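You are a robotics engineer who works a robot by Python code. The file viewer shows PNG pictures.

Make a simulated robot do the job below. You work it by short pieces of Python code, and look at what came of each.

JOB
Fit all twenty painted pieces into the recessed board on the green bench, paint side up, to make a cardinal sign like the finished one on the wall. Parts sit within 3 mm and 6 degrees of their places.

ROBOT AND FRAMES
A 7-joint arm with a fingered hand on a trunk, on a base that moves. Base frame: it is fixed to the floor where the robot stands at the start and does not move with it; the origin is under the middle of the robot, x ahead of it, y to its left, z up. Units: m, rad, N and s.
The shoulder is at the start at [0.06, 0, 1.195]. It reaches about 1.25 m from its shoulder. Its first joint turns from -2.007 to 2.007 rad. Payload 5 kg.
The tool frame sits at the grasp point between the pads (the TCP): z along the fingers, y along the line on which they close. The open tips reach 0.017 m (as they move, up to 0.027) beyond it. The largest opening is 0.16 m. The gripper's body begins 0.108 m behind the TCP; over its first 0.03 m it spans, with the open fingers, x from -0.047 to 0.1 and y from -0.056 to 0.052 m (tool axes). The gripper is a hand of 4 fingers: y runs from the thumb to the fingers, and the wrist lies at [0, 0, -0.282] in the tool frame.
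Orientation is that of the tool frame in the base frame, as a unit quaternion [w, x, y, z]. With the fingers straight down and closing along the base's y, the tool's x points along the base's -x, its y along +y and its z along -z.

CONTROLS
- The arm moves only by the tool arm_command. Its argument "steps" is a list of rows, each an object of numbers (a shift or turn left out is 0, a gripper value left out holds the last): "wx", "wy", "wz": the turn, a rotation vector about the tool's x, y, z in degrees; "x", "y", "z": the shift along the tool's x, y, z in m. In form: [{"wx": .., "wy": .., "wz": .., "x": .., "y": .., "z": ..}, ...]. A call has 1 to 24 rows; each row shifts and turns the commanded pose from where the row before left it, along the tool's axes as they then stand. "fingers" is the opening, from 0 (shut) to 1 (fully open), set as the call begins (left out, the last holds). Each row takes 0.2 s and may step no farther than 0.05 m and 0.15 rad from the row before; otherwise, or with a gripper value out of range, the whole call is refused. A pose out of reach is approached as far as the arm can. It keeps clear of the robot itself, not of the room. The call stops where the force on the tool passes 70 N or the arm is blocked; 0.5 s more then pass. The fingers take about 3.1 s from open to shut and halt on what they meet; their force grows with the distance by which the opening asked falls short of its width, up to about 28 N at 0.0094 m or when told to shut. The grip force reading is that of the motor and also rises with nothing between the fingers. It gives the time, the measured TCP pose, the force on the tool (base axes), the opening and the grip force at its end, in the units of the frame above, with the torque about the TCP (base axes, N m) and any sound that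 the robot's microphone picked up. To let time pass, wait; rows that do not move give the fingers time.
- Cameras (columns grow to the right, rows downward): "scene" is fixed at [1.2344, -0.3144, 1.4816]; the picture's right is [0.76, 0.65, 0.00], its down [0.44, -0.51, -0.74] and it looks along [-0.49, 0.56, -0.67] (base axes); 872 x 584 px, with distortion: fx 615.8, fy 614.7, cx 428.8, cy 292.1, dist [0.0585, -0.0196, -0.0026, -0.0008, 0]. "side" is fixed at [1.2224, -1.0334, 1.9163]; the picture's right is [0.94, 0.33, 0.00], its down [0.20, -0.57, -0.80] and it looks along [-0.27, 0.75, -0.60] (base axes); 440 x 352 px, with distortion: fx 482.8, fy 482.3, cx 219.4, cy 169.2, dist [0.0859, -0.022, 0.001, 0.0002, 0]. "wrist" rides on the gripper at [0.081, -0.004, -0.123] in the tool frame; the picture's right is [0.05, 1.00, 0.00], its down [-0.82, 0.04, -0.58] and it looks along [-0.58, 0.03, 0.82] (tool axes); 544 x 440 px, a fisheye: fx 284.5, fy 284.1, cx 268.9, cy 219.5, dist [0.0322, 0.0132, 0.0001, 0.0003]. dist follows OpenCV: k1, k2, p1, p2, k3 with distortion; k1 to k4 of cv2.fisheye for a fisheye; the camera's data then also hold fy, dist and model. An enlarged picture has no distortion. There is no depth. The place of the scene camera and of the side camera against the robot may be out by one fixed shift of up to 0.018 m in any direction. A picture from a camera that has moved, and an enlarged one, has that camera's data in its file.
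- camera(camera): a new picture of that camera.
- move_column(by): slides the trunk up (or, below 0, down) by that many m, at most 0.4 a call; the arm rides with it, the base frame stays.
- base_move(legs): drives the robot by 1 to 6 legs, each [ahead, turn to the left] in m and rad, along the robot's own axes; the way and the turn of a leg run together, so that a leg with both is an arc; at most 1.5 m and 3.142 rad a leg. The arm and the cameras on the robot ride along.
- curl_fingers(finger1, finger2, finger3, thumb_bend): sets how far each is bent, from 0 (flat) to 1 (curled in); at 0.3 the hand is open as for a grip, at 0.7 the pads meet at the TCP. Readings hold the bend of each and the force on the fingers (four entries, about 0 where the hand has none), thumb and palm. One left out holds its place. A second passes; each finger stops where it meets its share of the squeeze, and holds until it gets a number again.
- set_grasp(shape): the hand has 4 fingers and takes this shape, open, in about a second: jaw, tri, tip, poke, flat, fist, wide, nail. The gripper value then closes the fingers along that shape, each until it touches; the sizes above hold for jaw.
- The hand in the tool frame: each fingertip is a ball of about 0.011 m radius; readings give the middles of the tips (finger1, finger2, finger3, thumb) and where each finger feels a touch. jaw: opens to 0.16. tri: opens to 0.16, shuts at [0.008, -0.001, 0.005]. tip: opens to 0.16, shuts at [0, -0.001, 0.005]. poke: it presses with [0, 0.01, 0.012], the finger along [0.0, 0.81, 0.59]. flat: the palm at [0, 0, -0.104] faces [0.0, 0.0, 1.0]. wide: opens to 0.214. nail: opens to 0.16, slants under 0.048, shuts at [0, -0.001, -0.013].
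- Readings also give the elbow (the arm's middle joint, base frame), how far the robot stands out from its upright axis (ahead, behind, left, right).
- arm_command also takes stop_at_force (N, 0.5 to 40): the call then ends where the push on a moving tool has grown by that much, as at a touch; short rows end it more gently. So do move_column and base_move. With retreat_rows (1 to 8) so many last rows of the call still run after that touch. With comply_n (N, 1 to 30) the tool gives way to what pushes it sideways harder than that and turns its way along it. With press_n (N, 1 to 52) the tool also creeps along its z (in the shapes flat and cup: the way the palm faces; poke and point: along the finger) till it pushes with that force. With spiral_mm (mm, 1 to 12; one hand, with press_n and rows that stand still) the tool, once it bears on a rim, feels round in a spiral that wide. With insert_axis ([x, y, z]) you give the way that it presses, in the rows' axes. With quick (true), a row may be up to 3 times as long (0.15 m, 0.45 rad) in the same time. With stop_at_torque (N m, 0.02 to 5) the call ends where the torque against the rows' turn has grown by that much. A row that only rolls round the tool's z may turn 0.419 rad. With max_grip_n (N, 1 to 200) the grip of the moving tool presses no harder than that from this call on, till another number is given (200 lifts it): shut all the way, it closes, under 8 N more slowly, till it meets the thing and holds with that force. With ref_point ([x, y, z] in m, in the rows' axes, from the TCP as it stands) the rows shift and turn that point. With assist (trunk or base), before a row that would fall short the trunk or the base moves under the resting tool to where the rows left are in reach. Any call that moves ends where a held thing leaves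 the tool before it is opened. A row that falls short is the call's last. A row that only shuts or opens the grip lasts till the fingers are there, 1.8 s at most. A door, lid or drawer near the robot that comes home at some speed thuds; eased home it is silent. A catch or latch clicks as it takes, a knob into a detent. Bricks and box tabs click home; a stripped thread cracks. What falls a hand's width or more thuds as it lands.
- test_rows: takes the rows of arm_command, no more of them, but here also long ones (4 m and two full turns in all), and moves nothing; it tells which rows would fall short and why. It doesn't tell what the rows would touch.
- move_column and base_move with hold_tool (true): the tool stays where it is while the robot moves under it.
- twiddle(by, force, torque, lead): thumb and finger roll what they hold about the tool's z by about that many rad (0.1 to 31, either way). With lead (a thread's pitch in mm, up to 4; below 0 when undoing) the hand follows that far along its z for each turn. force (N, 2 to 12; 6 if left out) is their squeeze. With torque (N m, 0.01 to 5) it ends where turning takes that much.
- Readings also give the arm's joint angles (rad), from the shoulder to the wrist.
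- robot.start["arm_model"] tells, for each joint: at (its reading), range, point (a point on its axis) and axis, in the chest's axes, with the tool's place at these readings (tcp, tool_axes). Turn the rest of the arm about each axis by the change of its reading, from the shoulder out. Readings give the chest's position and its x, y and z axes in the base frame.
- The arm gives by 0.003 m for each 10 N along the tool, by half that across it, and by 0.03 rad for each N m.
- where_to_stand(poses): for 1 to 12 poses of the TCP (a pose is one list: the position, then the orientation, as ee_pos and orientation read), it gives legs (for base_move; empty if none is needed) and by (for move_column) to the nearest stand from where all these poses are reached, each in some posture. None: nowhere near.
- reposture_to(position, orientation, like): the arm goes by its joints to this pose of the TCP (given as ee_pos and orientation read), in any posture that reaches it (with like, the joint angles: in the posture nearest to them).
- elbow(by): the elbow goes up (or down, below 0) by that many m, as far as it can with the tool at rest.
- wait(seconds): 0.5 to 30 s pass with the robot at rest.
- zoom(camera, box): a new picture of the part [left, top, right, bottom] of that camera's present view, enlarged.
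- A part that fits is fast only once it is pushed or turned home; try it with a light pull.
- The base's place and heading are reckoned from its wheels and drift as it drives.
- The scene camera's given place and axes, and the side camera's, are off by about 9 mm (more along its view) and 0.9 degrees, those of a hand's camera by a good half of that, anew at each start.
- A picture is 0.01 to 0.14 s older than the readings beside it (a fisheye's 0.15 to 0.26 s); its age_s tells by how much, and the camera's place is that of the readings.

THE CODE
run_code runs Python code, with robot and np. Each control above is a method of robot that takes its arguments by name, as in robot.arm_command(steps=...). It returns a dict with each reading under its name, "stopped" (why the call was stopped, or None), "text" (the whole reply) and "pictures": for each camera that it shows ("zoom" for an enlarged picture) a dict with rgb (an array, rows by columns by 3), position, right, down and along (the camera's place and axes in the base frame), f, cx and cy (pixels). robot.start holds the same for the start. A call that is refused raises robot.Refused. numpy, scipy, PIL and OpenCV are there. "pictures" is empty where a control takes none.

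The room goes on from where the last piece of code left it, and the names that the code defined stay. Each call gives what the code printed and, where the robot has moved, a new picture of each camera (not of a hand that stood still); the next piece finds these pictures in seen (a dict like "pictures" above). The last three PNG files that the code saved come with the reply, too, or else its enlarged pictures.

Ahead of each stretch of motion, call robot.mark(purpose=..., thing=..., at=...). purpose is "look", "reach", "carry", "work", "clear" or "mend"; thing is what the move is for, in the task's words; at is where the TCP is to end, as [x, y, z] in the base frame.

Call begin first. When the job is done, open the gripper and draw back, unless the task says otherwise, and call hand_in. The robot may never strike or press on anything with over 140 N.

Request:
begin()

```text
The code runs in /workdir/runs/start0.
t: 0.0
ee_pos: [0.6092, -0.0061, 1.0713]
orientation: [0.0, 0.0, 1.0, 0.0]
ft_force: [0.7, 0.7, -0.2]
wrist_torque: [0.0, 0.0, 0.04]
grip_width: 0.1598
gripper_force: 0.1
shape: jaw
bend: [0.3, 0.3, 0.3, 0.3]
finger forces: [0.0, 0.0, 0.0, 0.1, 0.1, 0.1]
fingertips: [[0.0299, 0.0897, 0.0072], [0.0005, 0.0898, 0.007], [-0.0292, 0.0901, 0.007], [-0.0002, -0.0921, 0.0039]]
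joint angles: [0.361, 0.34, 0.41, 2.056, -0.188, 0.78, -1.408]
elbow: [0.2577, -0.0539, 1.6528]
trunk travel left (down, up): [-0.55, 0.44]
robot x, y, heading: [-0.003, -0.0023, -0.005]
stands out: [0.668, 0.31, 0.35, 0.35]
chest position: [0.0002, -0.0009, 1.1945]
chest axes: [[1.0, 0.0, -0.0001], [0.0, 1.0, 0.0], [0.0001, 0.0, 1.0]]
at 0 s; pictures: scene, wrist, side
```

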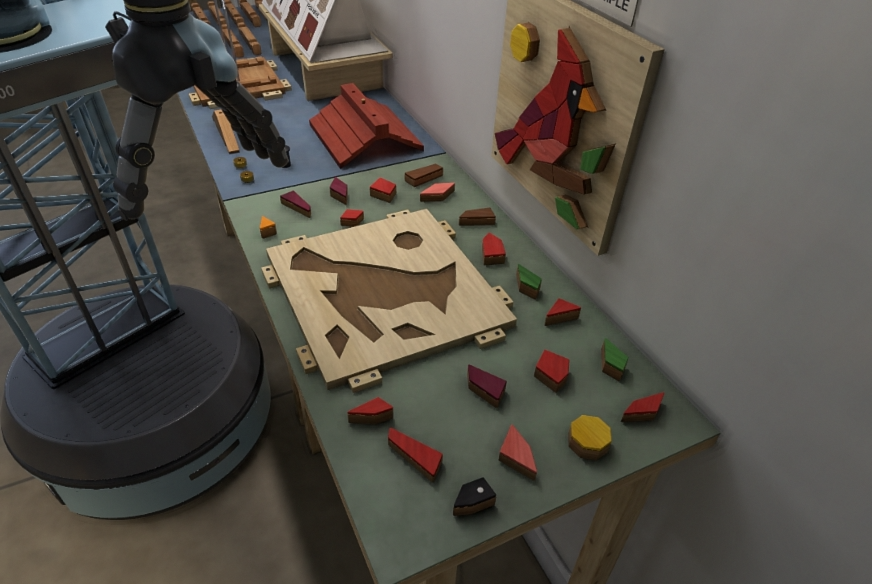

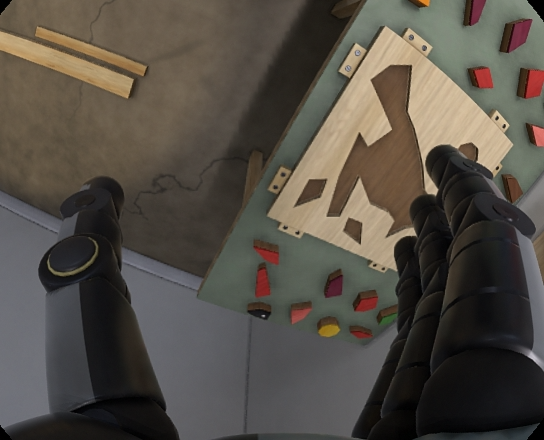

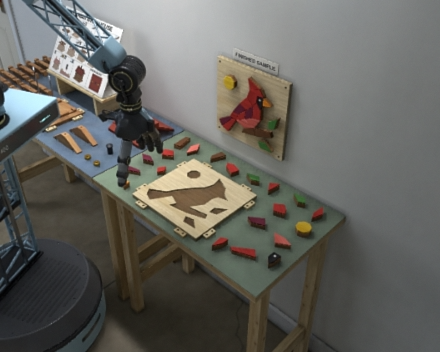

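```python
import cv2, json, pickle, os
from PIL import Image
print(os.getcwd())
st=robot.start
print(st.keys())
for k,v in st['pictures'].items():
    print(k,{a:(b if a!='rgb' else b.shape) for a,b in v.items()})
print(st['arm_model'])
print(st['text'])
z=robot.zoom(camera='scene',box=[480,0,680,260])
print(z['text']); 
for k,v in z['pictures'].items():
    print(k,{a:(b if a!='rgb' else b.shape) for a,b in v.items()})
Image.fromarray(z['pictures']['zoom']['rgb']).save('sample.png')
z2=robot.zoom(camera='scene',box=[250,150,540,400])
Image.fromarray(z2['pictures']['zoom']['rgb']).save('board.png')
z3=robot.zoom(camera='scene',box=[330,240,700,530])
Image.fromarray(z3['pictures']['zoom']['rgb']).save('near.png')
```

```text
/workdir/runs/start0
dict_keys(['stopped', 'text', 't', 'ee_pos', 'orientation', 'ft_force', 'wrist_torque', 'grip_width', 'gripper_force', 'shape', 'bend', 'finger forces', 'fingertips', 'joint angles', 'elbow', 'trunk travel left (down, up)', 'robot x, y, heading', 'stands out', 'chest position', 'chest axes', 'pictures', 'arm_model'])
scene {'position': array([ 1.2344, -0.3144,  1.4816]), 'right': array([0.7573, 0.653 , 0.    ]), 'down': array([ 0.4368, -0.5066, -0.7434]), 'along': array([-0.4855,  0.563 , -0.6689]), 'f': 615.8, 'cx': 428.8, 'cy': 292.1, 'fy': 614.7, 'dist': array([ 0.0585, -0.0196, -0.0026, -0.0008,  0.    ]), 'model': 'radial', 'age_s': 0.114, 'rgb': (584, 872, 3)}
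wrist {'position': array([ 0.5273, -0.0095,  1.1952]), 'right': array([-0.0516,  0.9987,  0.0021]), 'down': array([0.8161, 0.0409, 0.5765]), 'along': array([ 0.5757,  0.0314, -0.8171]), 'f': 284.5, 'cx': 268.9, 'cy': 219.5, 'fy': 284.1, 'dist': array([0.0322, 0.0132, 0.0001, 0.0003]), 'model': 'fisheye', 'age_s': 0.203, 'rgb': (440, 544, 3)}
side {'position': array([ 1.2224, -1.0334,  1.9163]), 'right': array([0.9429, 0.333 , 0.    ]), 'down': array([ 0.2015, -0.5704, -0.7962]), 'along': array([-0.2652,  0.7508, -0.605 ]), 'f': 482.8, 'cx': 219.4, 'cy': 169.2, 'fy': 482.3, 'dist': array([ 0.0859, -0.022 ,  0.001 ,  0.0002,  0.    ]), 'model': 'radial', 'age_s': 0.128, 'rgb': (352, 440, 3)}
{'at': [0.36093, 0.34051, 0.40945, 2.05582, -0.18867, 0.78034, -1.40866], 'range': [[-1.95477, 1.95477], [-0.31416, 2.70526], [-2.56563, 2.56563], [0.03491, 2.56563], [-2.86234, 2.86234], [-2.00713, 2.00713], [-3.00197, 3.00197]], 'point': [[0.0599, -0.0001, -0.0999], [0.0599, -0.0001, 0.0001], [0.1067, -0.0177, 0.1412], [0.2569, -0.0561, 0.4574], [0.3904, -0.0423, 0.3825], [0.6079, -0.0065, 0.1599], [0.6079, -0.0064, 0.0899]], 'axis': [[0.0001, 0.0, -1.0], [0.3531, 0.9356, 0.0001], [0.3124, -0.118, 0.9426], [-0.0272, 0.9907, 0.133], [0.6944, 0.1145, -0.7105], [-0.1616, 0.9869, 0.0011], [0.0001, 0.0011, -1.0]], 'slides': [False, False, False, False, False, False, False], 'tcp': [0.608, -0.0062, -0.1219], 'tool_axes': [[-1.0, -0.0001, -0.0001], [-0.0001, 1.0, 0.0011], [0.0001, 0.0011, -1.0]]}
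t: 0.0
ee_pos: [0.6092, -0.0061, 1.0713]
orientation: [0.0, 0.0, 1.0, 0.0]
ft_force: [0.7, 0.7, -0.2]
wrist_torque: [0.0, 0.0, 0.04]
grip_width: 0.1598
gripper_force: 0.1
shape: jaw
bend: [0.3, 0.3, 0.3, 0.3]
finger forces: [0.0, 0.0, 0.0, 0.1, 0.1, 0.1]
fingertips: [[0.0299, 0.0897, 0.0072], [0.0005, 0.0898, 0.007], [-0.0292, 0.0901, 0.007], [-0.0002, -0.0921, 0.0039]]
joint angles: [0.361, 0.34, 0.41, 2.056, -0.188, 0.78, -1.408]
elbow: [0.2577, -0.0539, 1.6528]
trunk travel left (down, up): [-0.55, 0.44]
robot x, y, heading: [-0.003, -0.0023, -0.005]
stands out: [0.668, 0.31, 0.35, 0.35]
chest position: [0.0002, -0.0009, 1.1945]
chest axes: [[1.0, 0.0, -0.0001], [0.0, 1.0, 0.0], [0.0001, 0.0, 1.0]]
2.28 times; it has an f, cx and cy of its own
zoom {'position': array([ 1.2344, -0.3144,  1.4816]), 'right': array([0.7573, 0.653 , 0.    ]), 'down': array([ 0.4368, -0.5066, -0.7434]), 'along': array([-0.4855,  0.563 , -0.6689]), 'f': 1401.1, 'cx': 95.0, 'cy': 655.3, 'age_s': 0.114, 'rgb': (583, 872, 3)}
at 0 s; pictures: sample.png, board.png, near.png
```

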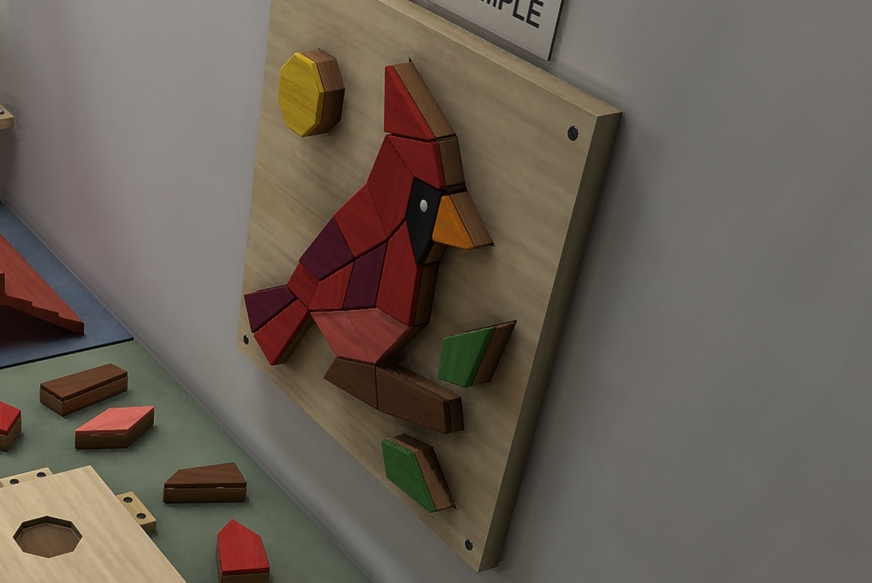

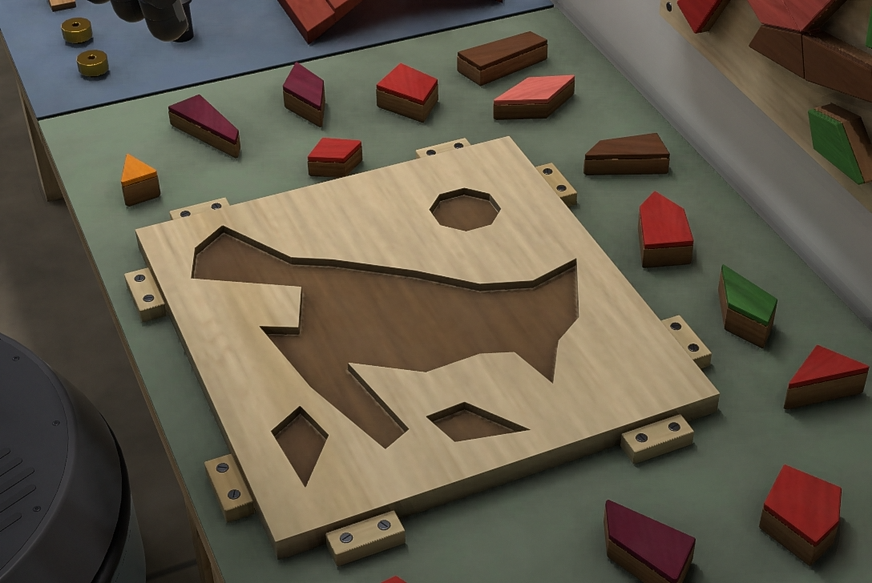

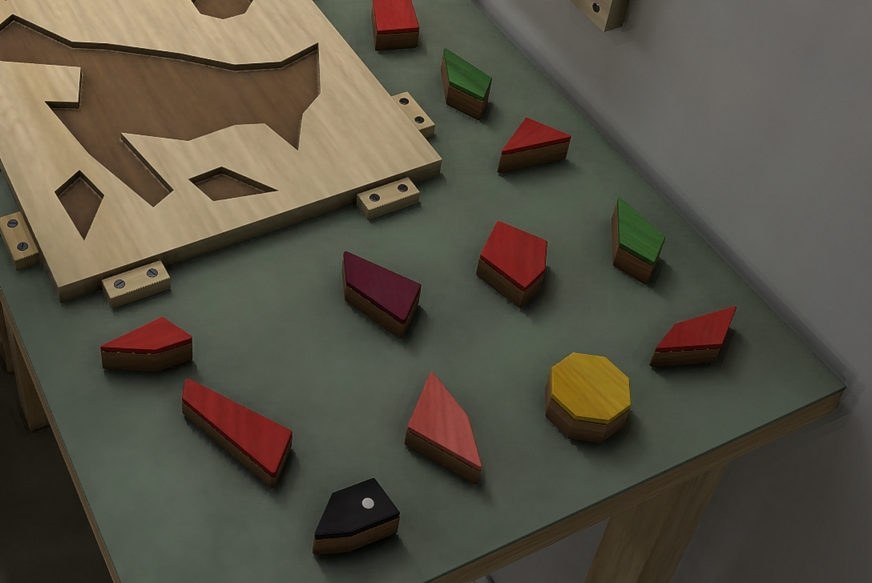

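```python
lib = r'''
import numpy as np, cv2
from PIL import Image, ImageDraw
from scipy.spatial.transform import Rotation as Rot
def camR(c): 
    M=np.array([c['right'],c['down'],c['along']],float)
    U,S,Vt=np.linalg.svd(M); return U@Vt
def proj(c,P):
    P=np.asarray(P,float); sh=P.shape[:-1]; P=P.reshape(-1,3)
    X=(P-np.asarray(c['position']))@camR(c).T
    f=c['f']; fy=c.get('fy',f); m=c.get('model')
    if m=='fisheye':
        r=np.hypot(X[:,0],X[:,1])+1e-12; th=np.arctan2(r,X[:,2]); k=c['dist']
        td=th*(1+k[0]*th**2+k[1]*th**4+k[2]*th**6+k[3]*th**8)
        x=X[:,0]/r*td; y=X[:,1]/r*td
    else:
        x=X[:,0]/X[:,2]; y=X[:,1]/X[:,2]
        if m=='radial':
            k1,k2,p1,p2,k3=c['dist']; r2=x*x+y*y; s=1+k1*r2+k2*r2**2+k3*r2**3
            x,y=x*s+2*p1*x*y+p2*(r2+2*x*x), y*s+p1*(r2+2*y*y)+2*p2*x*y
    return np.stack([f*x+c['cx'],fy*y+c['cy']],-1).reshape(sh+(2,))
def ray(c,uv):
    uv=np.asarray(uv,float); sh=uv.shape[:-1]; uv=uv.reshape(-1,2)
    f=c['f']; fy=c.get('fy',f); m=c.get('model')
    x=(uv[:,0]-c['cx'])/f; y=(uv[:,1]-c['cy'])/fy
    if m=='fisheye':
        td=np.hypot(x,y)+1e-12; th=td.copy(); k=c['dist']
        for i in range(20):
            th=td/(1+k[0]*th**2+k[1]*th**4+k[2]*th**6+k[3]*th**8)
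        d=np.stack([x/td*np.sin(th),y/td*np.sin(th),np.cos(th)],-1)
    else:
        if m=='radial':
            k1,k2,p1,p2,k3=c['dist']; x0,y0=x.copy(),y.copy()
            for i in range(20):
                r2=x*x+y*y; s=1+k1*r2+k2*r2**2+k3*r2**3
                x,y=(x0-(2*p1*x*y+p2*(r2+2*x*x)))/s,(y0-(p1*(r2+2*y*y)+2*p2*x*y))/s
        d=np.stack([x,y,np.ones_like(x)],-1); d/=np.linalg.norm(d,axis=1,keepdims=True)
    return (d@camR(c)).reshape(sh+(3,))
def onz(c,uv,z):
    d=ray(c,uv); p=np.asarray(c['position'],float)
    return p+d*((z-p[2])/d[...,2])[...,None]
def tri(cs,uvs):
    A=np.zeros((3,3)); b=np.zeros(3)
    for c,uv in zip(cs,uvs):
        d=ray(c,uv); M=np.eye(3)-np.outer(d,d); A+=M; b+=M@np.asarray(c['position'])
    P=np.linalg.solve(A,b); return P,[np.round(proj(c,P)-uv,1) for c,uv in zip(cs,uvs)]
def q2R(q): return Rot.from_quat([q[1],q[2],q[3],q[0]]).as_matrix()
def R2q(R):
    x,y,z,w=Rot.from_matrix(R).as_quat(); return [w,x,y,z]
def save(a,n): Image.fromarray(np.asarray(a).astype(np.uint8)).save(n)
'''
open('lib.py','w').write(lib); exec(lib)
S0=st['pictures']['scene']; W0=st['pictures']['wrist']; D0=st['pictures']['side']
tiles=[]
for y0 in range(150,540,80):
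    for x0 in range(240,700,125):
        z=robot.zoom(camera='scene',box=[x0,y0,x0+145,min(y0+97,584)])
        tiles.append(z['pictures']['zoom'])
stiles=[]
for y0 in range(0,250,80):
    for x0 in [480,560]:
        z=robot.zoom(camera='scene',box=[x0,y0,x0+145,y0+97]); stiles.append(z['pictures']['zoom'])
print(len(tiles),z['text'],tiles[0]['f'])
zs=robot.zoom(camera='side',box=[110,120,350,300])['pictures']['zoom']; save(zs['rgb'],'side1.png')
zs2=robot.zoom(camera='side',box=[205,45,305,165])['pictures']['zoom']; save(zs2['rgb'],'side2.png')
zw=robot.zoom(camera='wrist',box=[240,0,544,300])['pictures']['zoom']; save(zw['rgb'],'w1.png')
print({a:b for a,b in zw.items() if a!='rgb'},zw['rgb'].shape)
```

```text
20 6.02 times; it has an f, cx and cy of its own 3708.7
{'position': array([ 0.5273, -0.0095,  1.1952]), 'right': array([-0.0516,  0.9987,  0.0021]), 'down': array([0.8161, 0.0409, 0.5765]), 'along': array([ 0.5757,  0.0314, -0.8171]), 'f': 213.1, 'cx': 86.7, 'cy': 456.9, 'age_s': 0.203} (544, 544, 3)
at 0 s; pictures: side1.png, side2.png, w1.png
```

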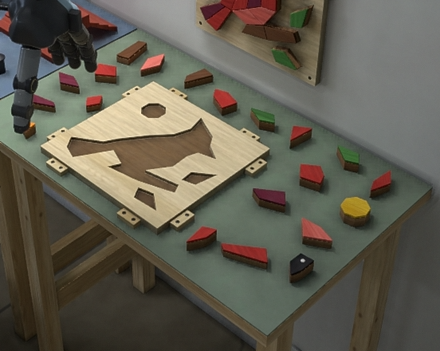

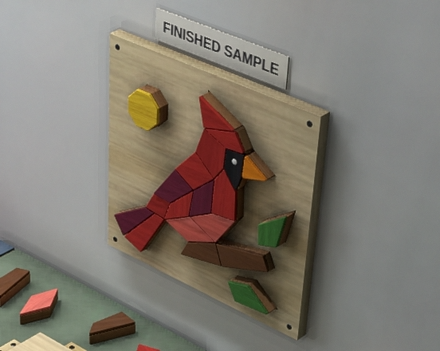

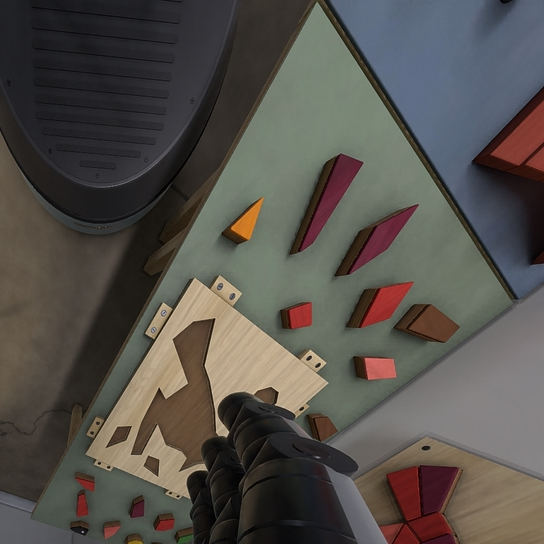

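```python
zb=z2['pictures']['zoom']
cb={'A':(135,229),'B':(510,136),'C':(719,396),'D':(276,544)}
cs={'A':(40,148),'B':(141,80),'C':(270,149),'D':(158,224)}
cw={'A':(194,277),'B':(328,383),'D':(85,453)}
for k in 'ABCD':
    print(k,tri([zb,zs],[cb[k],cs[k]]))
    if k in cw: print('  w',tri([zb,zw],[cb[k],cw[k]]), tri([zb,zw,zs],[cb[k],cw[k],cs[k]]))
```

```text
A (array([0.47207154, 0.13303568, 0.80167621]), [array([-2.2, 29.4]), array([ -1.6, -11.1])])
  w (array([0.48970301, 0.12815901, 0.84025636]), [array([-1.7,  1.1]), array([1.1, 0.4])]) (array([0.48072039, 0.13101101, 0.80908874]), [array([ 1.2, 27.7]), array([-4.1, -5.4]), array([  1.4, -12.4])])
B (array([0.54612291, 0.47315072, 0.74755885]), [array([-3.9, 20.2]), array([-0.2, -7.9])])
  w (array([0.61119684, 0.40260401, 0.83276503]), [array([-0.7,  1.5]), array([1.1, 0.2])]) (array([0.60398663, 0.39191952, 0.82400826]), [array([-16.4,  13.1]), array([-6.8, -6. ]), array([  8.8, -11.1])])
C (array([0.89151809, 0.30014716, 0.77747951]), [array([ 2.3, 26.1]), array([-3. , -8.4])])
D (array([0.76637464, 0.01117466, 0.79279693]), [array([ 3.7, 22.5]), array([-3.3, -7. ])])
  w (array([0.77656761, 0.00220323, 0.82875748]), [array([-2.7,  1.6]), array([0.8, 0.4])]) (array([ 0.77974681, -0.00180706,  0.81480726]), [array([-1.4, 23.8]), array([-1.2, -2.2]), array([ 0.6, -9.3])])
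at 0 s; pictures: none, as the robot has not moved
```

```python
lib2=r'''
def ortho(cams,org,ex,ey,w,h,res,fix=None):
    # image col along ex, row along ey
    u,v=np.meshgrid(np.arange(w),np.arange(h))
    P=np.asarray(org)+u[...,None]*res*np.asarray(ex)+v[...,None]*res*np.asarray(ey)
    out=np.zeros((h,w,3),np.uint8); best=np.full((h,w),-1e9)
    for c in cams:
        cc=fix(c) if fix else c
        uv=proj(cc,P); H,W=c['rgb'].shape[:2]
        m=np.minimum(np.minimum(uv[...,0],W-1-uv[...,0]),np.minimum(uv[...,1],H-1-uv[...,1]))
        fr=((P-cc['position'])@np.asarray(cc['along']))>0
        im=cv2.remap(c['rgb'],uv[...,0].astype(np.float32),uv[...,1].astype(np.float32),cv2.INTER_CUBIC)
        k=(m>0)&(m>best)&fr; out[k]=im[k]; best[k]=m[k]
    return out
'''
open('lib.py','a').write(lib2); exec(lib2)
for k in cb: print(k,onz(zb,cb[k],0.833))
PA,PB,PC,PD=[onz(zb,cb[k],0.833) for k in 'ABCD']
print([np.linalg.norm(a-b) for a,b in [(PA,PB),(PB,PC),(PC,PD),(PD,PA)]])
ex=(PD-PA+PC-PB); ex/=np.linalg.norm(ex); print(ex,np.degrees(np.arctan2(ex[1],ex[0])))
ey=np.array([ex[1],-ex[0],0]); cen=(PA+PB+PC+PD)/4
o=ortho(tiles,cen-0.42*ex-0.28*ey,ex,ey,1500,850,0.00065)
save(o,'ortho.png')
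save(tiles[5]['rgb'],'t1.png'); save(tiles[14]['rgb'],'t2.png')
```

```text
A [0.48112192 0.13483085 0.833     ]
B [0.61044628 0.40433346 0.833     ]
C [0.90406229 0.27002392 0.833     ]
D [0.77979629 0.00197184 0.833     ]
[np.float64(0.2989254873396501), np.float64(0.3228767776174208), np.float64(0.29545549970448903), np.float64(0.3268912563919862)]
[ 0.91155377 -0.4111809   0.        ] -24.279038658132592
at 0 s; pictures: ortho.png, t1.png, t2.png
```

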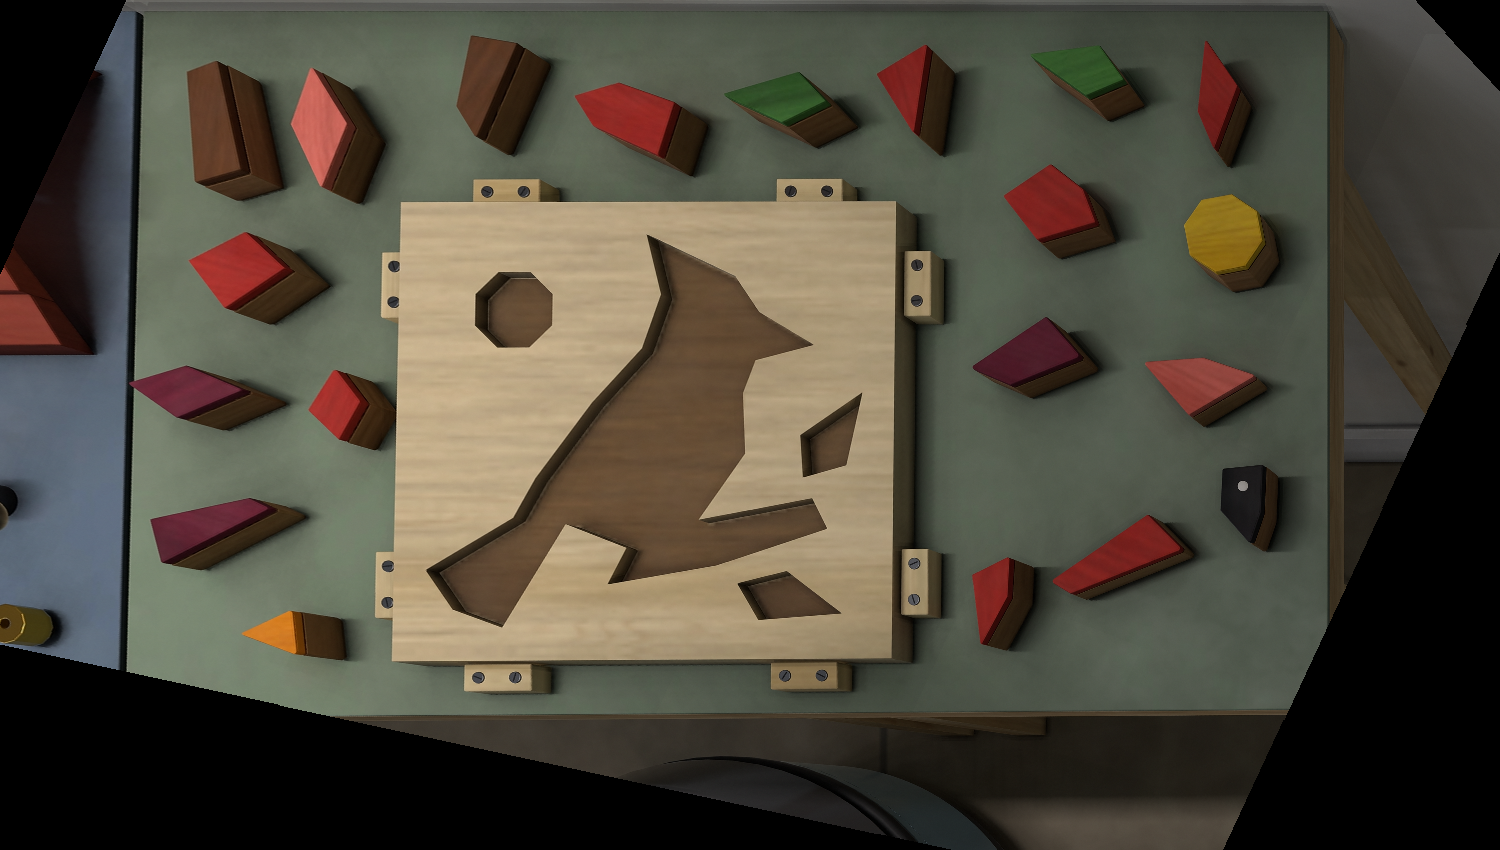

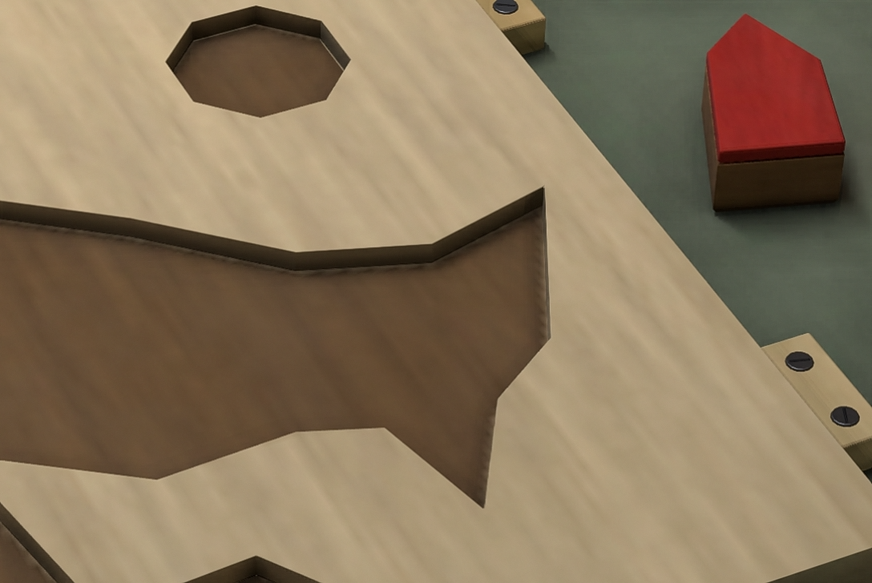

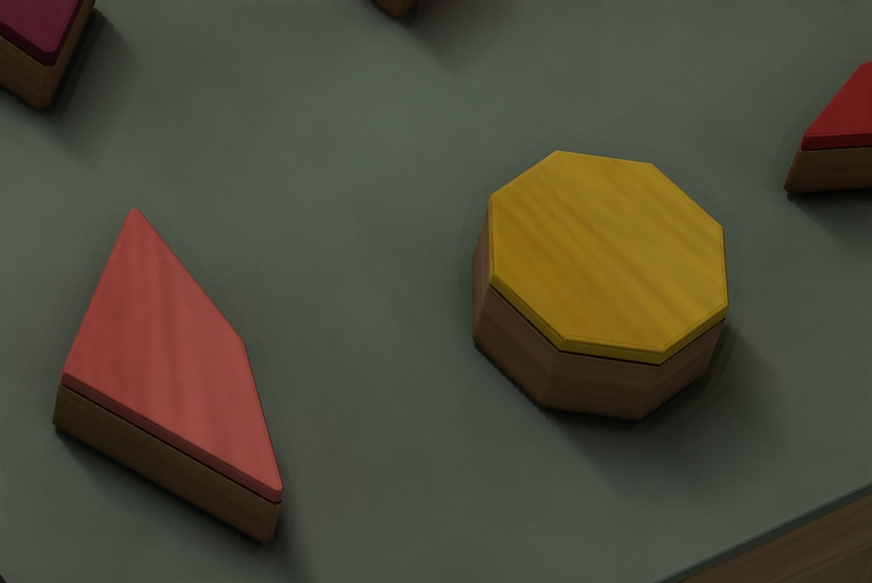

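```python
zsm=robot.zoom(camera='scene',box=[480,0,680,260])['pictures']['zoom']
# wall plane through the bench's back edge
back=cen-0.28*ey+ey*0.00065*8
back=onz(S0,(720,434),0.815); print(back, (back-cen)@ey)
for off in [0.03]:
    org=cen+ey*((back-cen)@ey+off)-0.28*ex; org[2]=1.32
    o=ortho(stiles+[zsm],org,ex,[0,0,-1],1200,1100,0.0004)
    save(o,'sample_o.png')
```

```text
[1.20922288 0.28336891 0.815     ] -0.28536072626063674
at 0 s; pictures: sample_o.png
```

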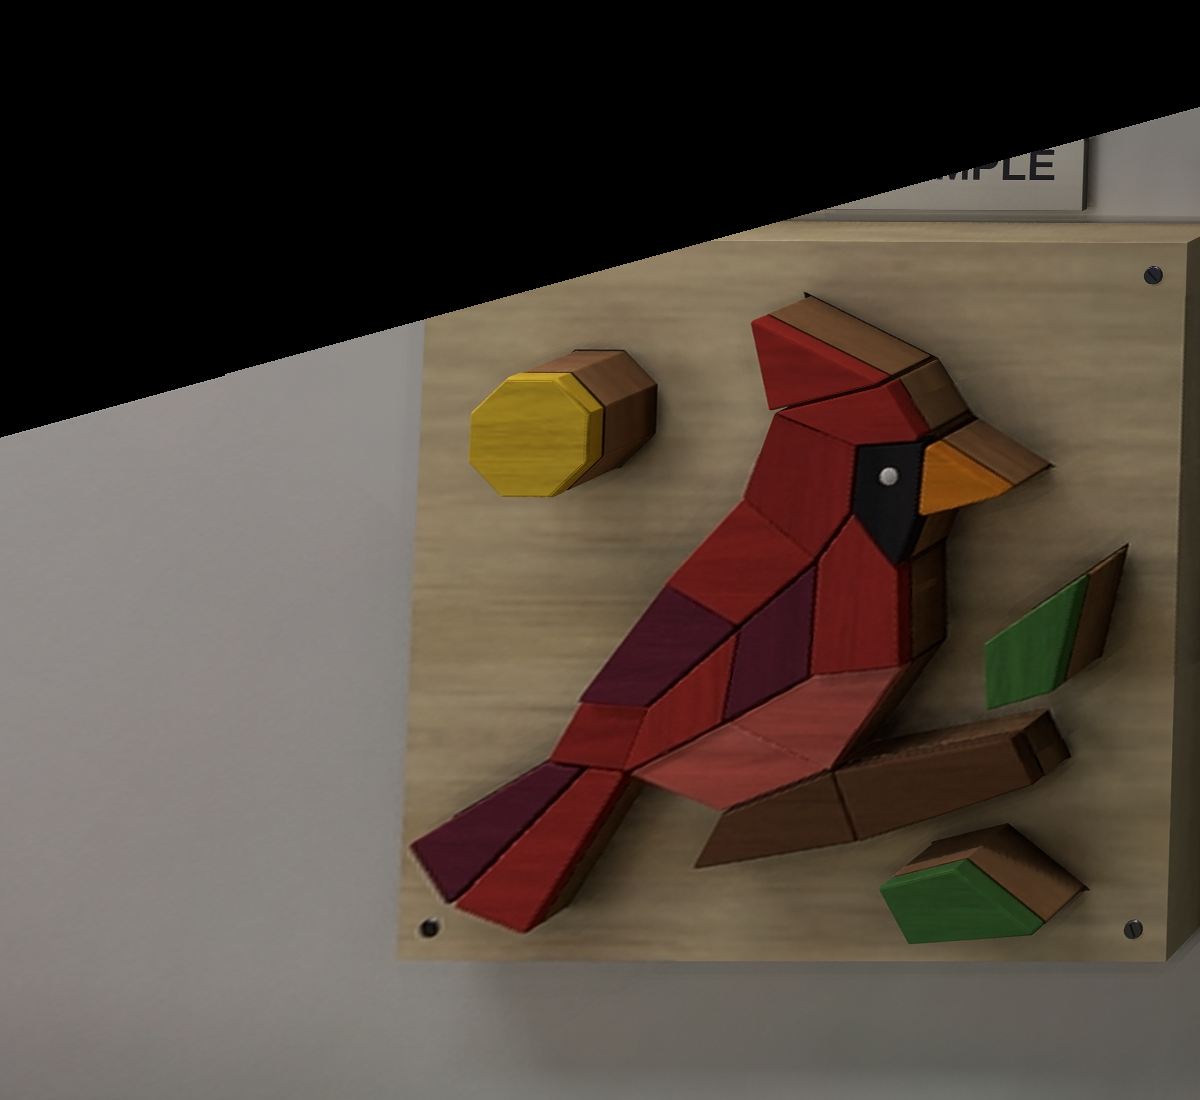

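```python
def zoomat(cam,u,v,w=145,h=97):
    W,H={'scene':(872,584),'side':(440,352),'wrist':(544,440)}[cam]
    x0=int(np.clip(round(u-w/2),0,W-w)); y0=int(np.clip(round(v-h/2),0,H-h))
    return robot.zoom(camera=cam,box=[x0,y0,x0+w,y0+h])['pictures']['zoom']
a=zoomat('scene',395,435); save(cv2.resize(a['rgb'],None,fx=1.6,fy=1.6,interpolation=cv2.INTER_CUBIC),'a.png')
b=zoomat('scene',430,195); save(cv2.resize(b['rgb'],None,fx=1.6,fy=1.6,interpolation=cv2.INTER_CUBIC),'b.png')
c=robot.zoom(camera='side',box=[0,150,340,352])['pictures']['zoom']; save(cv2.resize(c['rgb'],None,fx=2.5,fy=2.5,interpolation=cv2.INTER_CUBIC),'c.png')
```

```text
at 0 s; pictures: a.png, b.png, c.png
```

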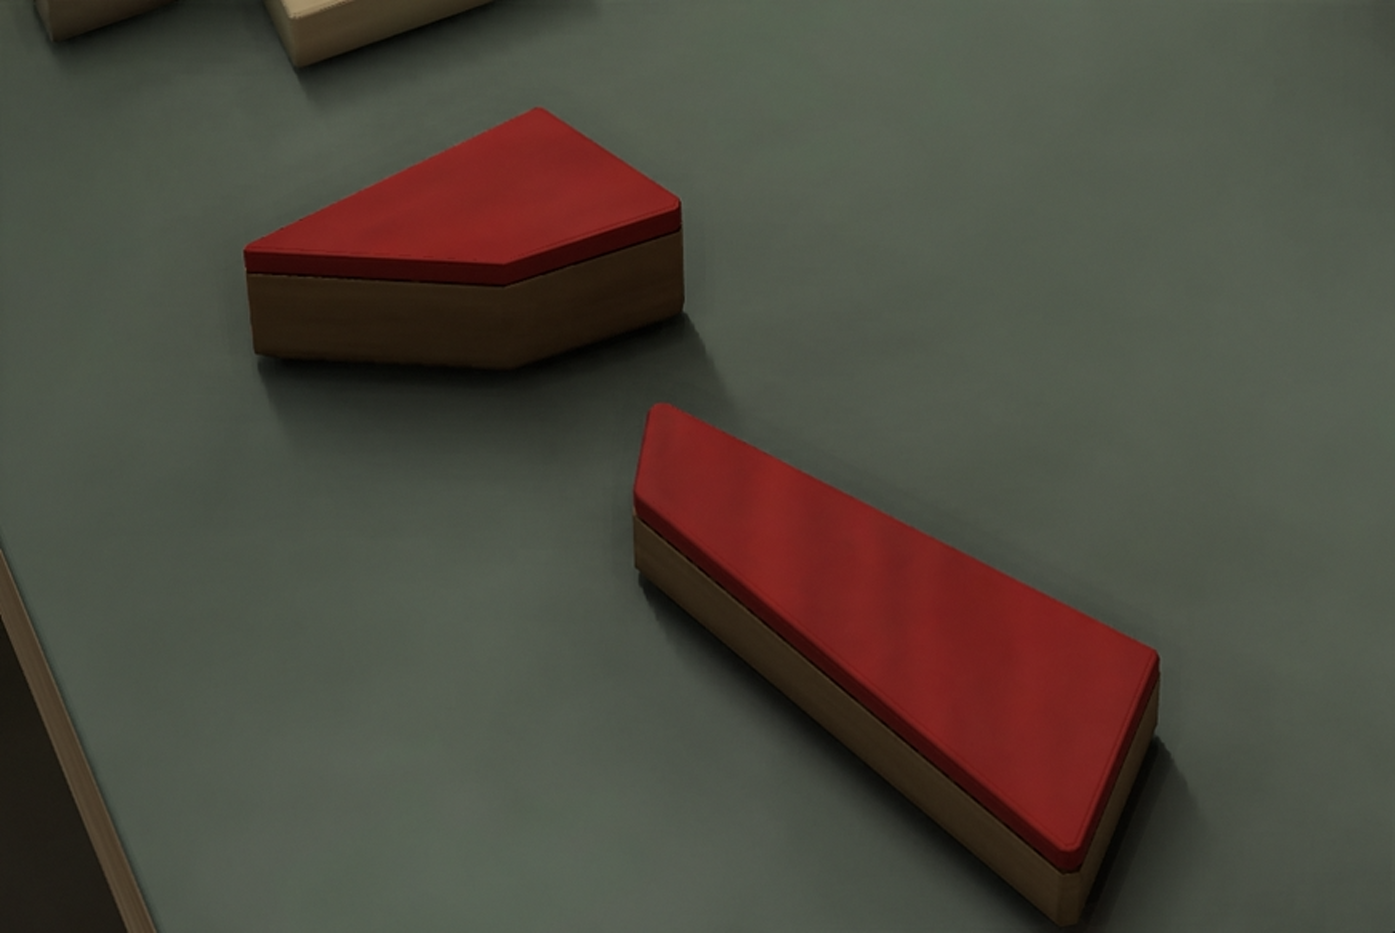

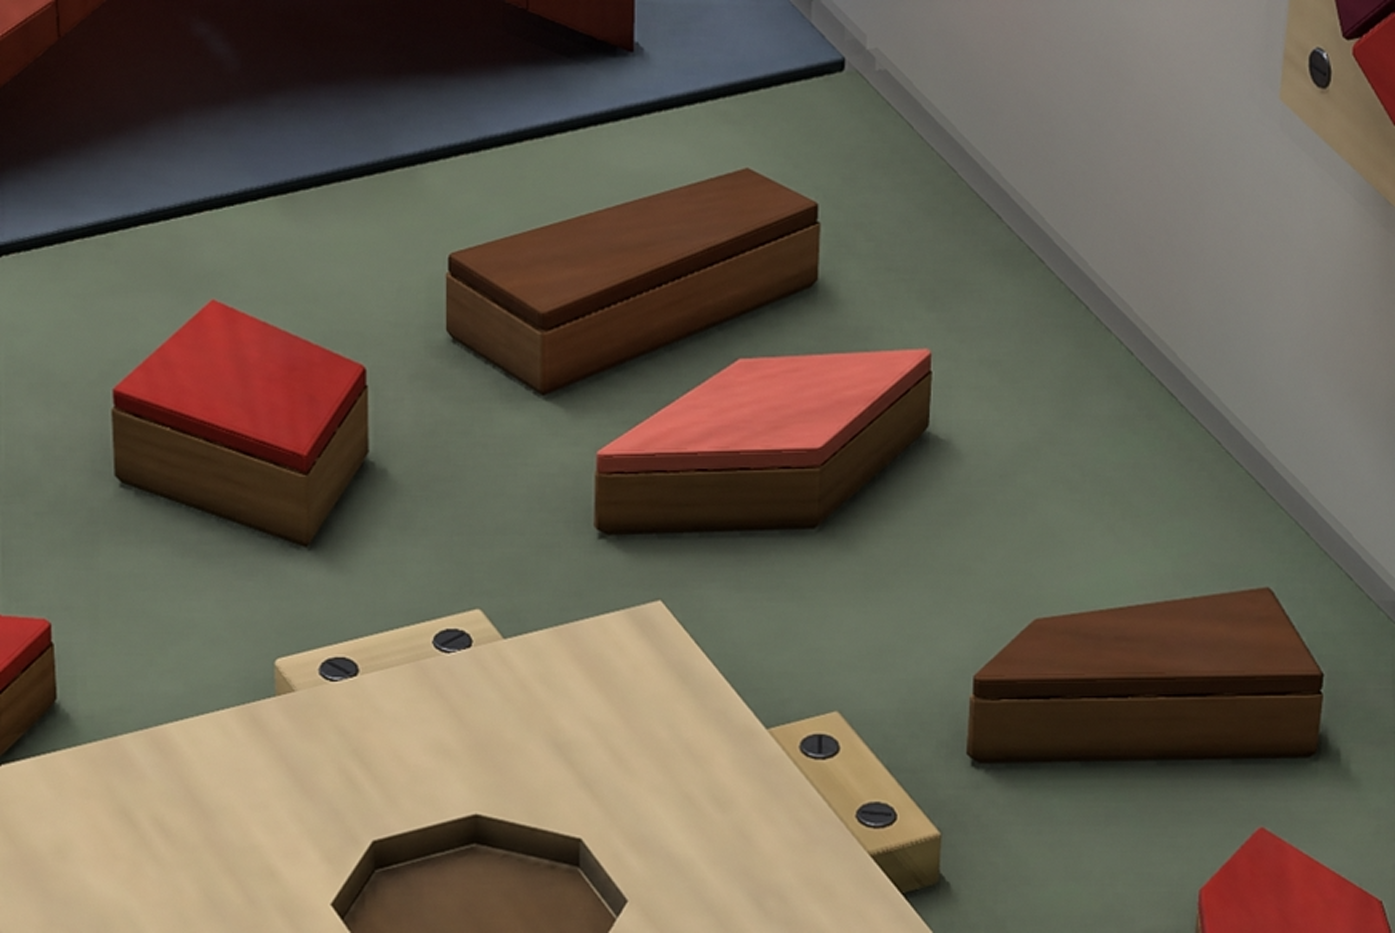

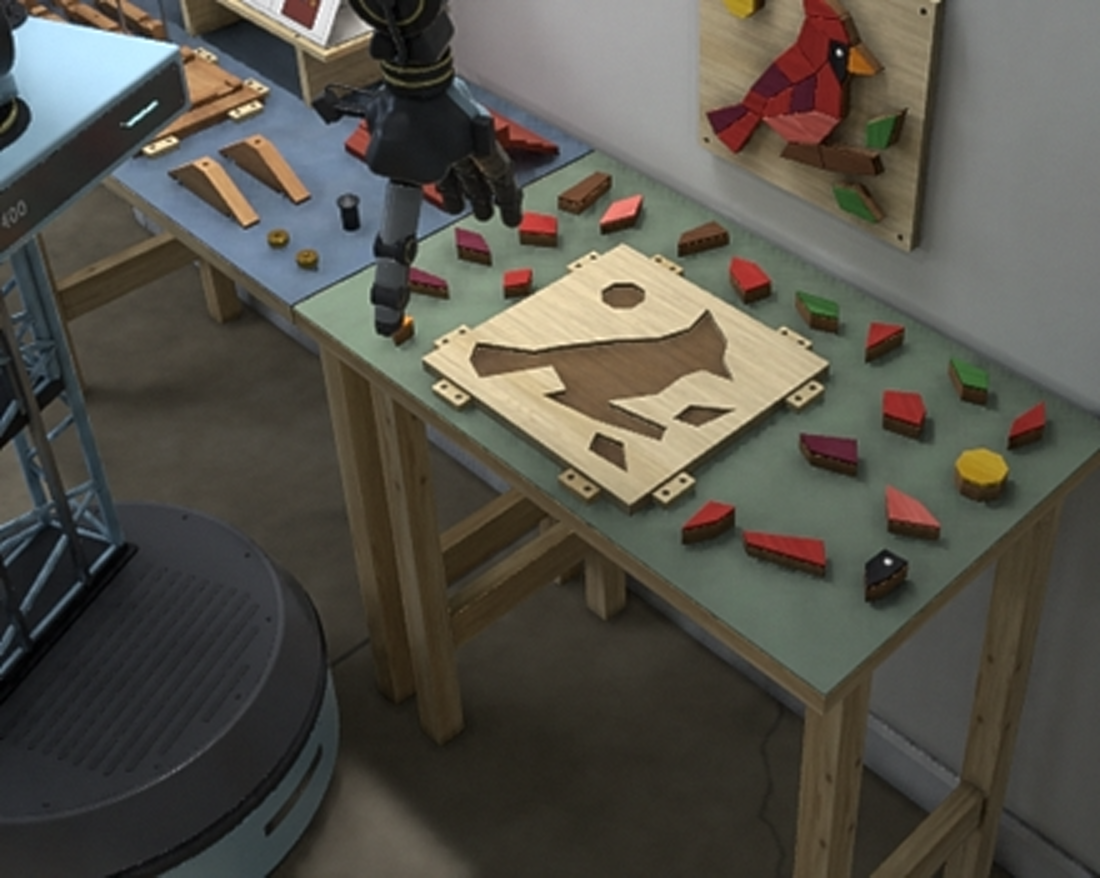

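```python
def buv(P): 
    P=np.asarray(P); return np.round([(P-cen)@ex,(P-cen)@ey,P[2]],3)
print('robot',buv([0,0,0]))
for p in [(440,746),(463,735),(420,728),(395,702),(413,695)]:
    P=onz(c,np.array(p)/2.5,0); print('side leg',P.round(3),buv(P))
for p in [(312,454),(320,450)]:
    P=onz(S0,p,0); print('scene leg',P.round(3),buv(P))
for p in [(222,201),(377,582),(720,434),(445,153)]:
    P=onz(S0,p,0.818); print('top',P.round(3),buv(P))
def Rdown(yaw):
    # tool y (thumb->fingers) heading = yaw
    y=np.array([np.cos(yaw),np.sin(yaw),0]); zz=np.array([0,0,-1.]); return np.stack([np.cross(y,zz),y,zz],1)
poses=[]
for u,v in [(0.38,-0.23),(0.38,0.06),(-0.29,-0.2),(-0.27,0.14),(0,0),(0.25,0.12),(0.1,-0.22)]:
    P=cen+u*ex+v*ey; P[2]=0.835
    poses.append(list(P)+R2q(Rdown(np.radians(70))))
r=robot.where_to_stand(poses=[[float(x) for x in p] for p in poses]); print(r['text'])
```

```text
robot [-0.549  0.47   0.   ]
side leg [0.391 0.165 0.   ] [-0.26   0.159  0.   ]
side leg [0.414 0.193 0.   ] [-0.251  0.124  0.   ]
side leg [0.349 0.183 0.   ] [-0.306  0.159  0.   ]
side leg [0.293 0.213 0.   ] [-0.37   0.156  0.   ]
side leg [0.312 0.233 0.   ] [-0.36  0.13  0.  ]
scene leg [0.353 0.212 0.   ] [-0.314  0.132  0.   ]
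scene leg [0.36  0.235 0.   ] [-0.317  0.108  0.   ]
top [0.284 0.183 0.818] [-0.365  0.186  0.818]
top [ 1.01  -0.137  0.818] [0.428 0.18  0.818]
top [1.209 0.281 0.818] [ 0.438 -0.283  0.818]
top [0.488 0.604 0.818] [-0.353 -0.281  0.818]
legs: [[0.0, -0.321], [0.4743, 0.0], [0.0, 0.321]]
by: 0.1
at 0 s; pictures: scene, wrist, side
```

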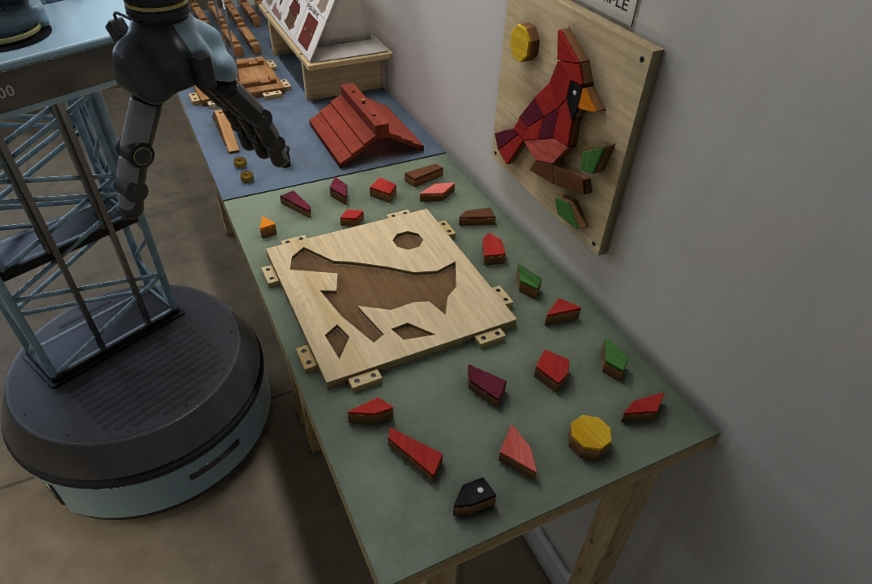

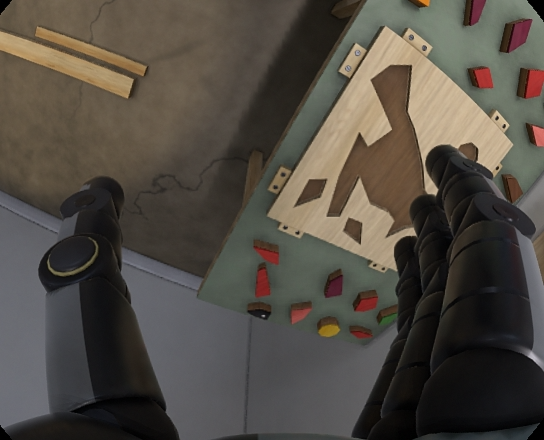

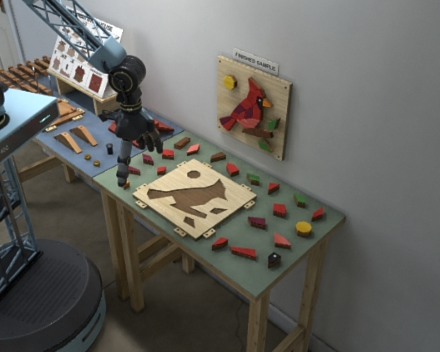

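```python
import time
t0=time.time()
wt0=[]
for y0 in [0,55,110,165,220,275]:
    for x0 in [240,310,380,453]:
        wt0.append(robot.zoom(camera='wrist',box=[x0,y0,x0+91,y0+73])['pictures']['zoom'])
print(time.time()-t0, wt0[0]['f'],wt0[9]['f'], wt0[0]['rgb'].shape)
for p in [(147,67),(130,97),(37,27),(0,50),(200,280),(0,205)]:
    P=onz(W0,p,0.0); print('floor',p,P.round(3),buv(P))
im=S0['rgb'].copy()
for r_,zz,col in [(0.31,0.1,(255,0,0)),(0.35,0.1,(0,255,0)),(0.31,0.25,(255,255,0))]:
    a_=np.linspace(0,2*np.pi,100); uv=proj(S0,np.stack([r_*np.cos(a_),r_*np.sin(a_),0*a_+zz],1))
    cv2.polylines(im,[uv.astype(np.int32)],True,col,1)
save(im,'a.png')
h1=robot.zoom(camera='side',box=[0,0,220,200])['pictures']['zoom']; save(cv2.resize(h1['rgb'],None,fx=2,fy=2,interpolation=cv2.INTER_CUBIC),'b.png')
save(np.hstack([wt0[9]['rgb'],wt0[21]['rgb']]),'c.png')
```

```text
33.83327078819275 1369.6 1449.5 (544, 544, 3)
floor (147, 67) [ 0.619 -0.509  0.   ] [0.225 0.68  0.   ]
floor (130, 97) [ 0.745 -0.603  0.   ] [0.378 0.713 0.   ]
floor (37, 27) [ 0.362 -1.06   0.   ] [0.216 1.288 0.   ]
floor (0, 50) [ 0.418 -1.333  0.   ] [0.38  1.513 0.   ]
floor (200, 280) [ 1.856 -0.372  0.   ] [1.295 0.046 0.   ]
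floor (0, 205) [ 1.341 -1.765  0.   ] [1.399 1.528 0.   ]
at 0 s; pictures: a.png, b.png, c.png
```

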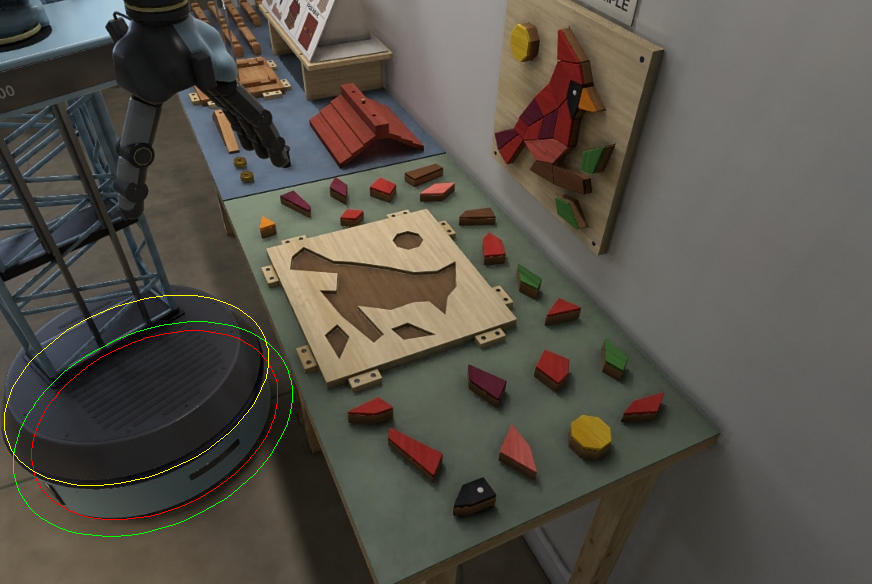

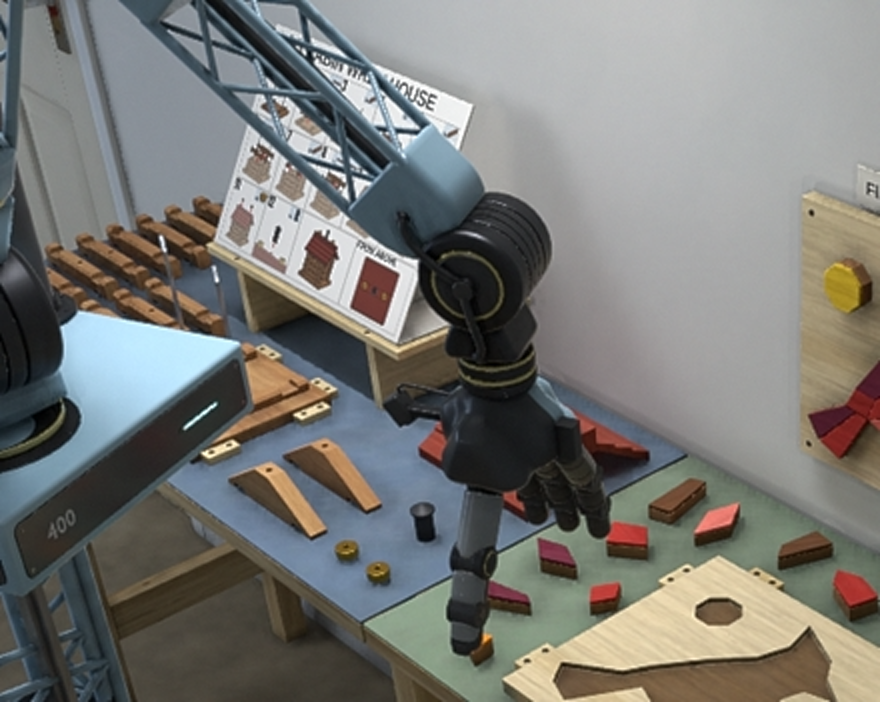

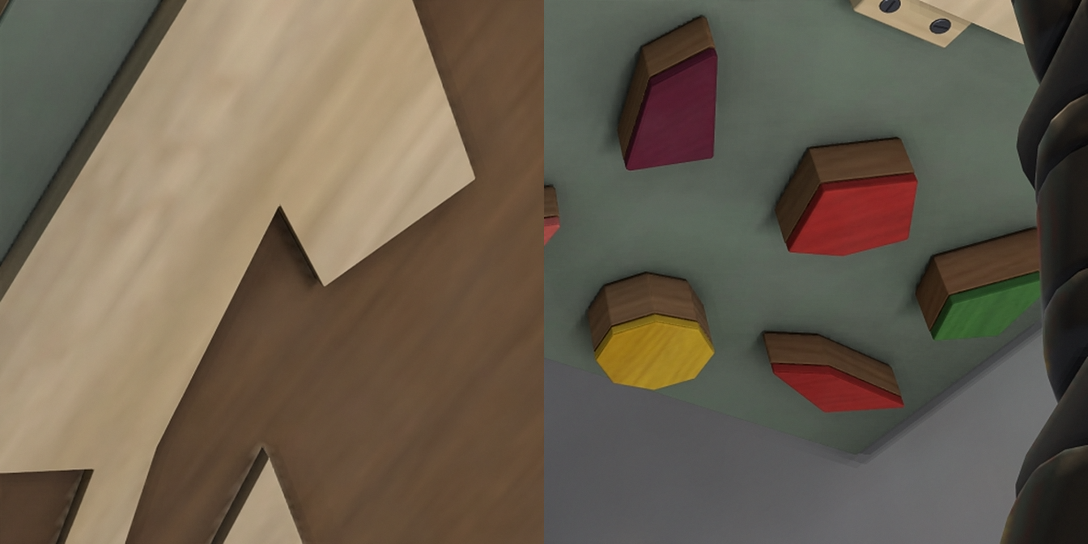

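```python
sl=robot.zoom(camera='wrist',box=[10,10,200,130])['pictures']['zoom']; save(sl['rgb'],'a.png')
f1=zoomat('scene',130,170); f2=zoomat('scene',250,125)
save(np.hstack([f1['rgb'],f2['rgb']]),'b.png')
f3=zoomat('wrist',95,220,110,110); f4=zoomat('wrist',450,190,110,110)
save(np.hstack([f3['rgb'],f4['rgb']]),'c.png')
```

```text
at 0 s; pictures: a.png, b.png, c.png
```

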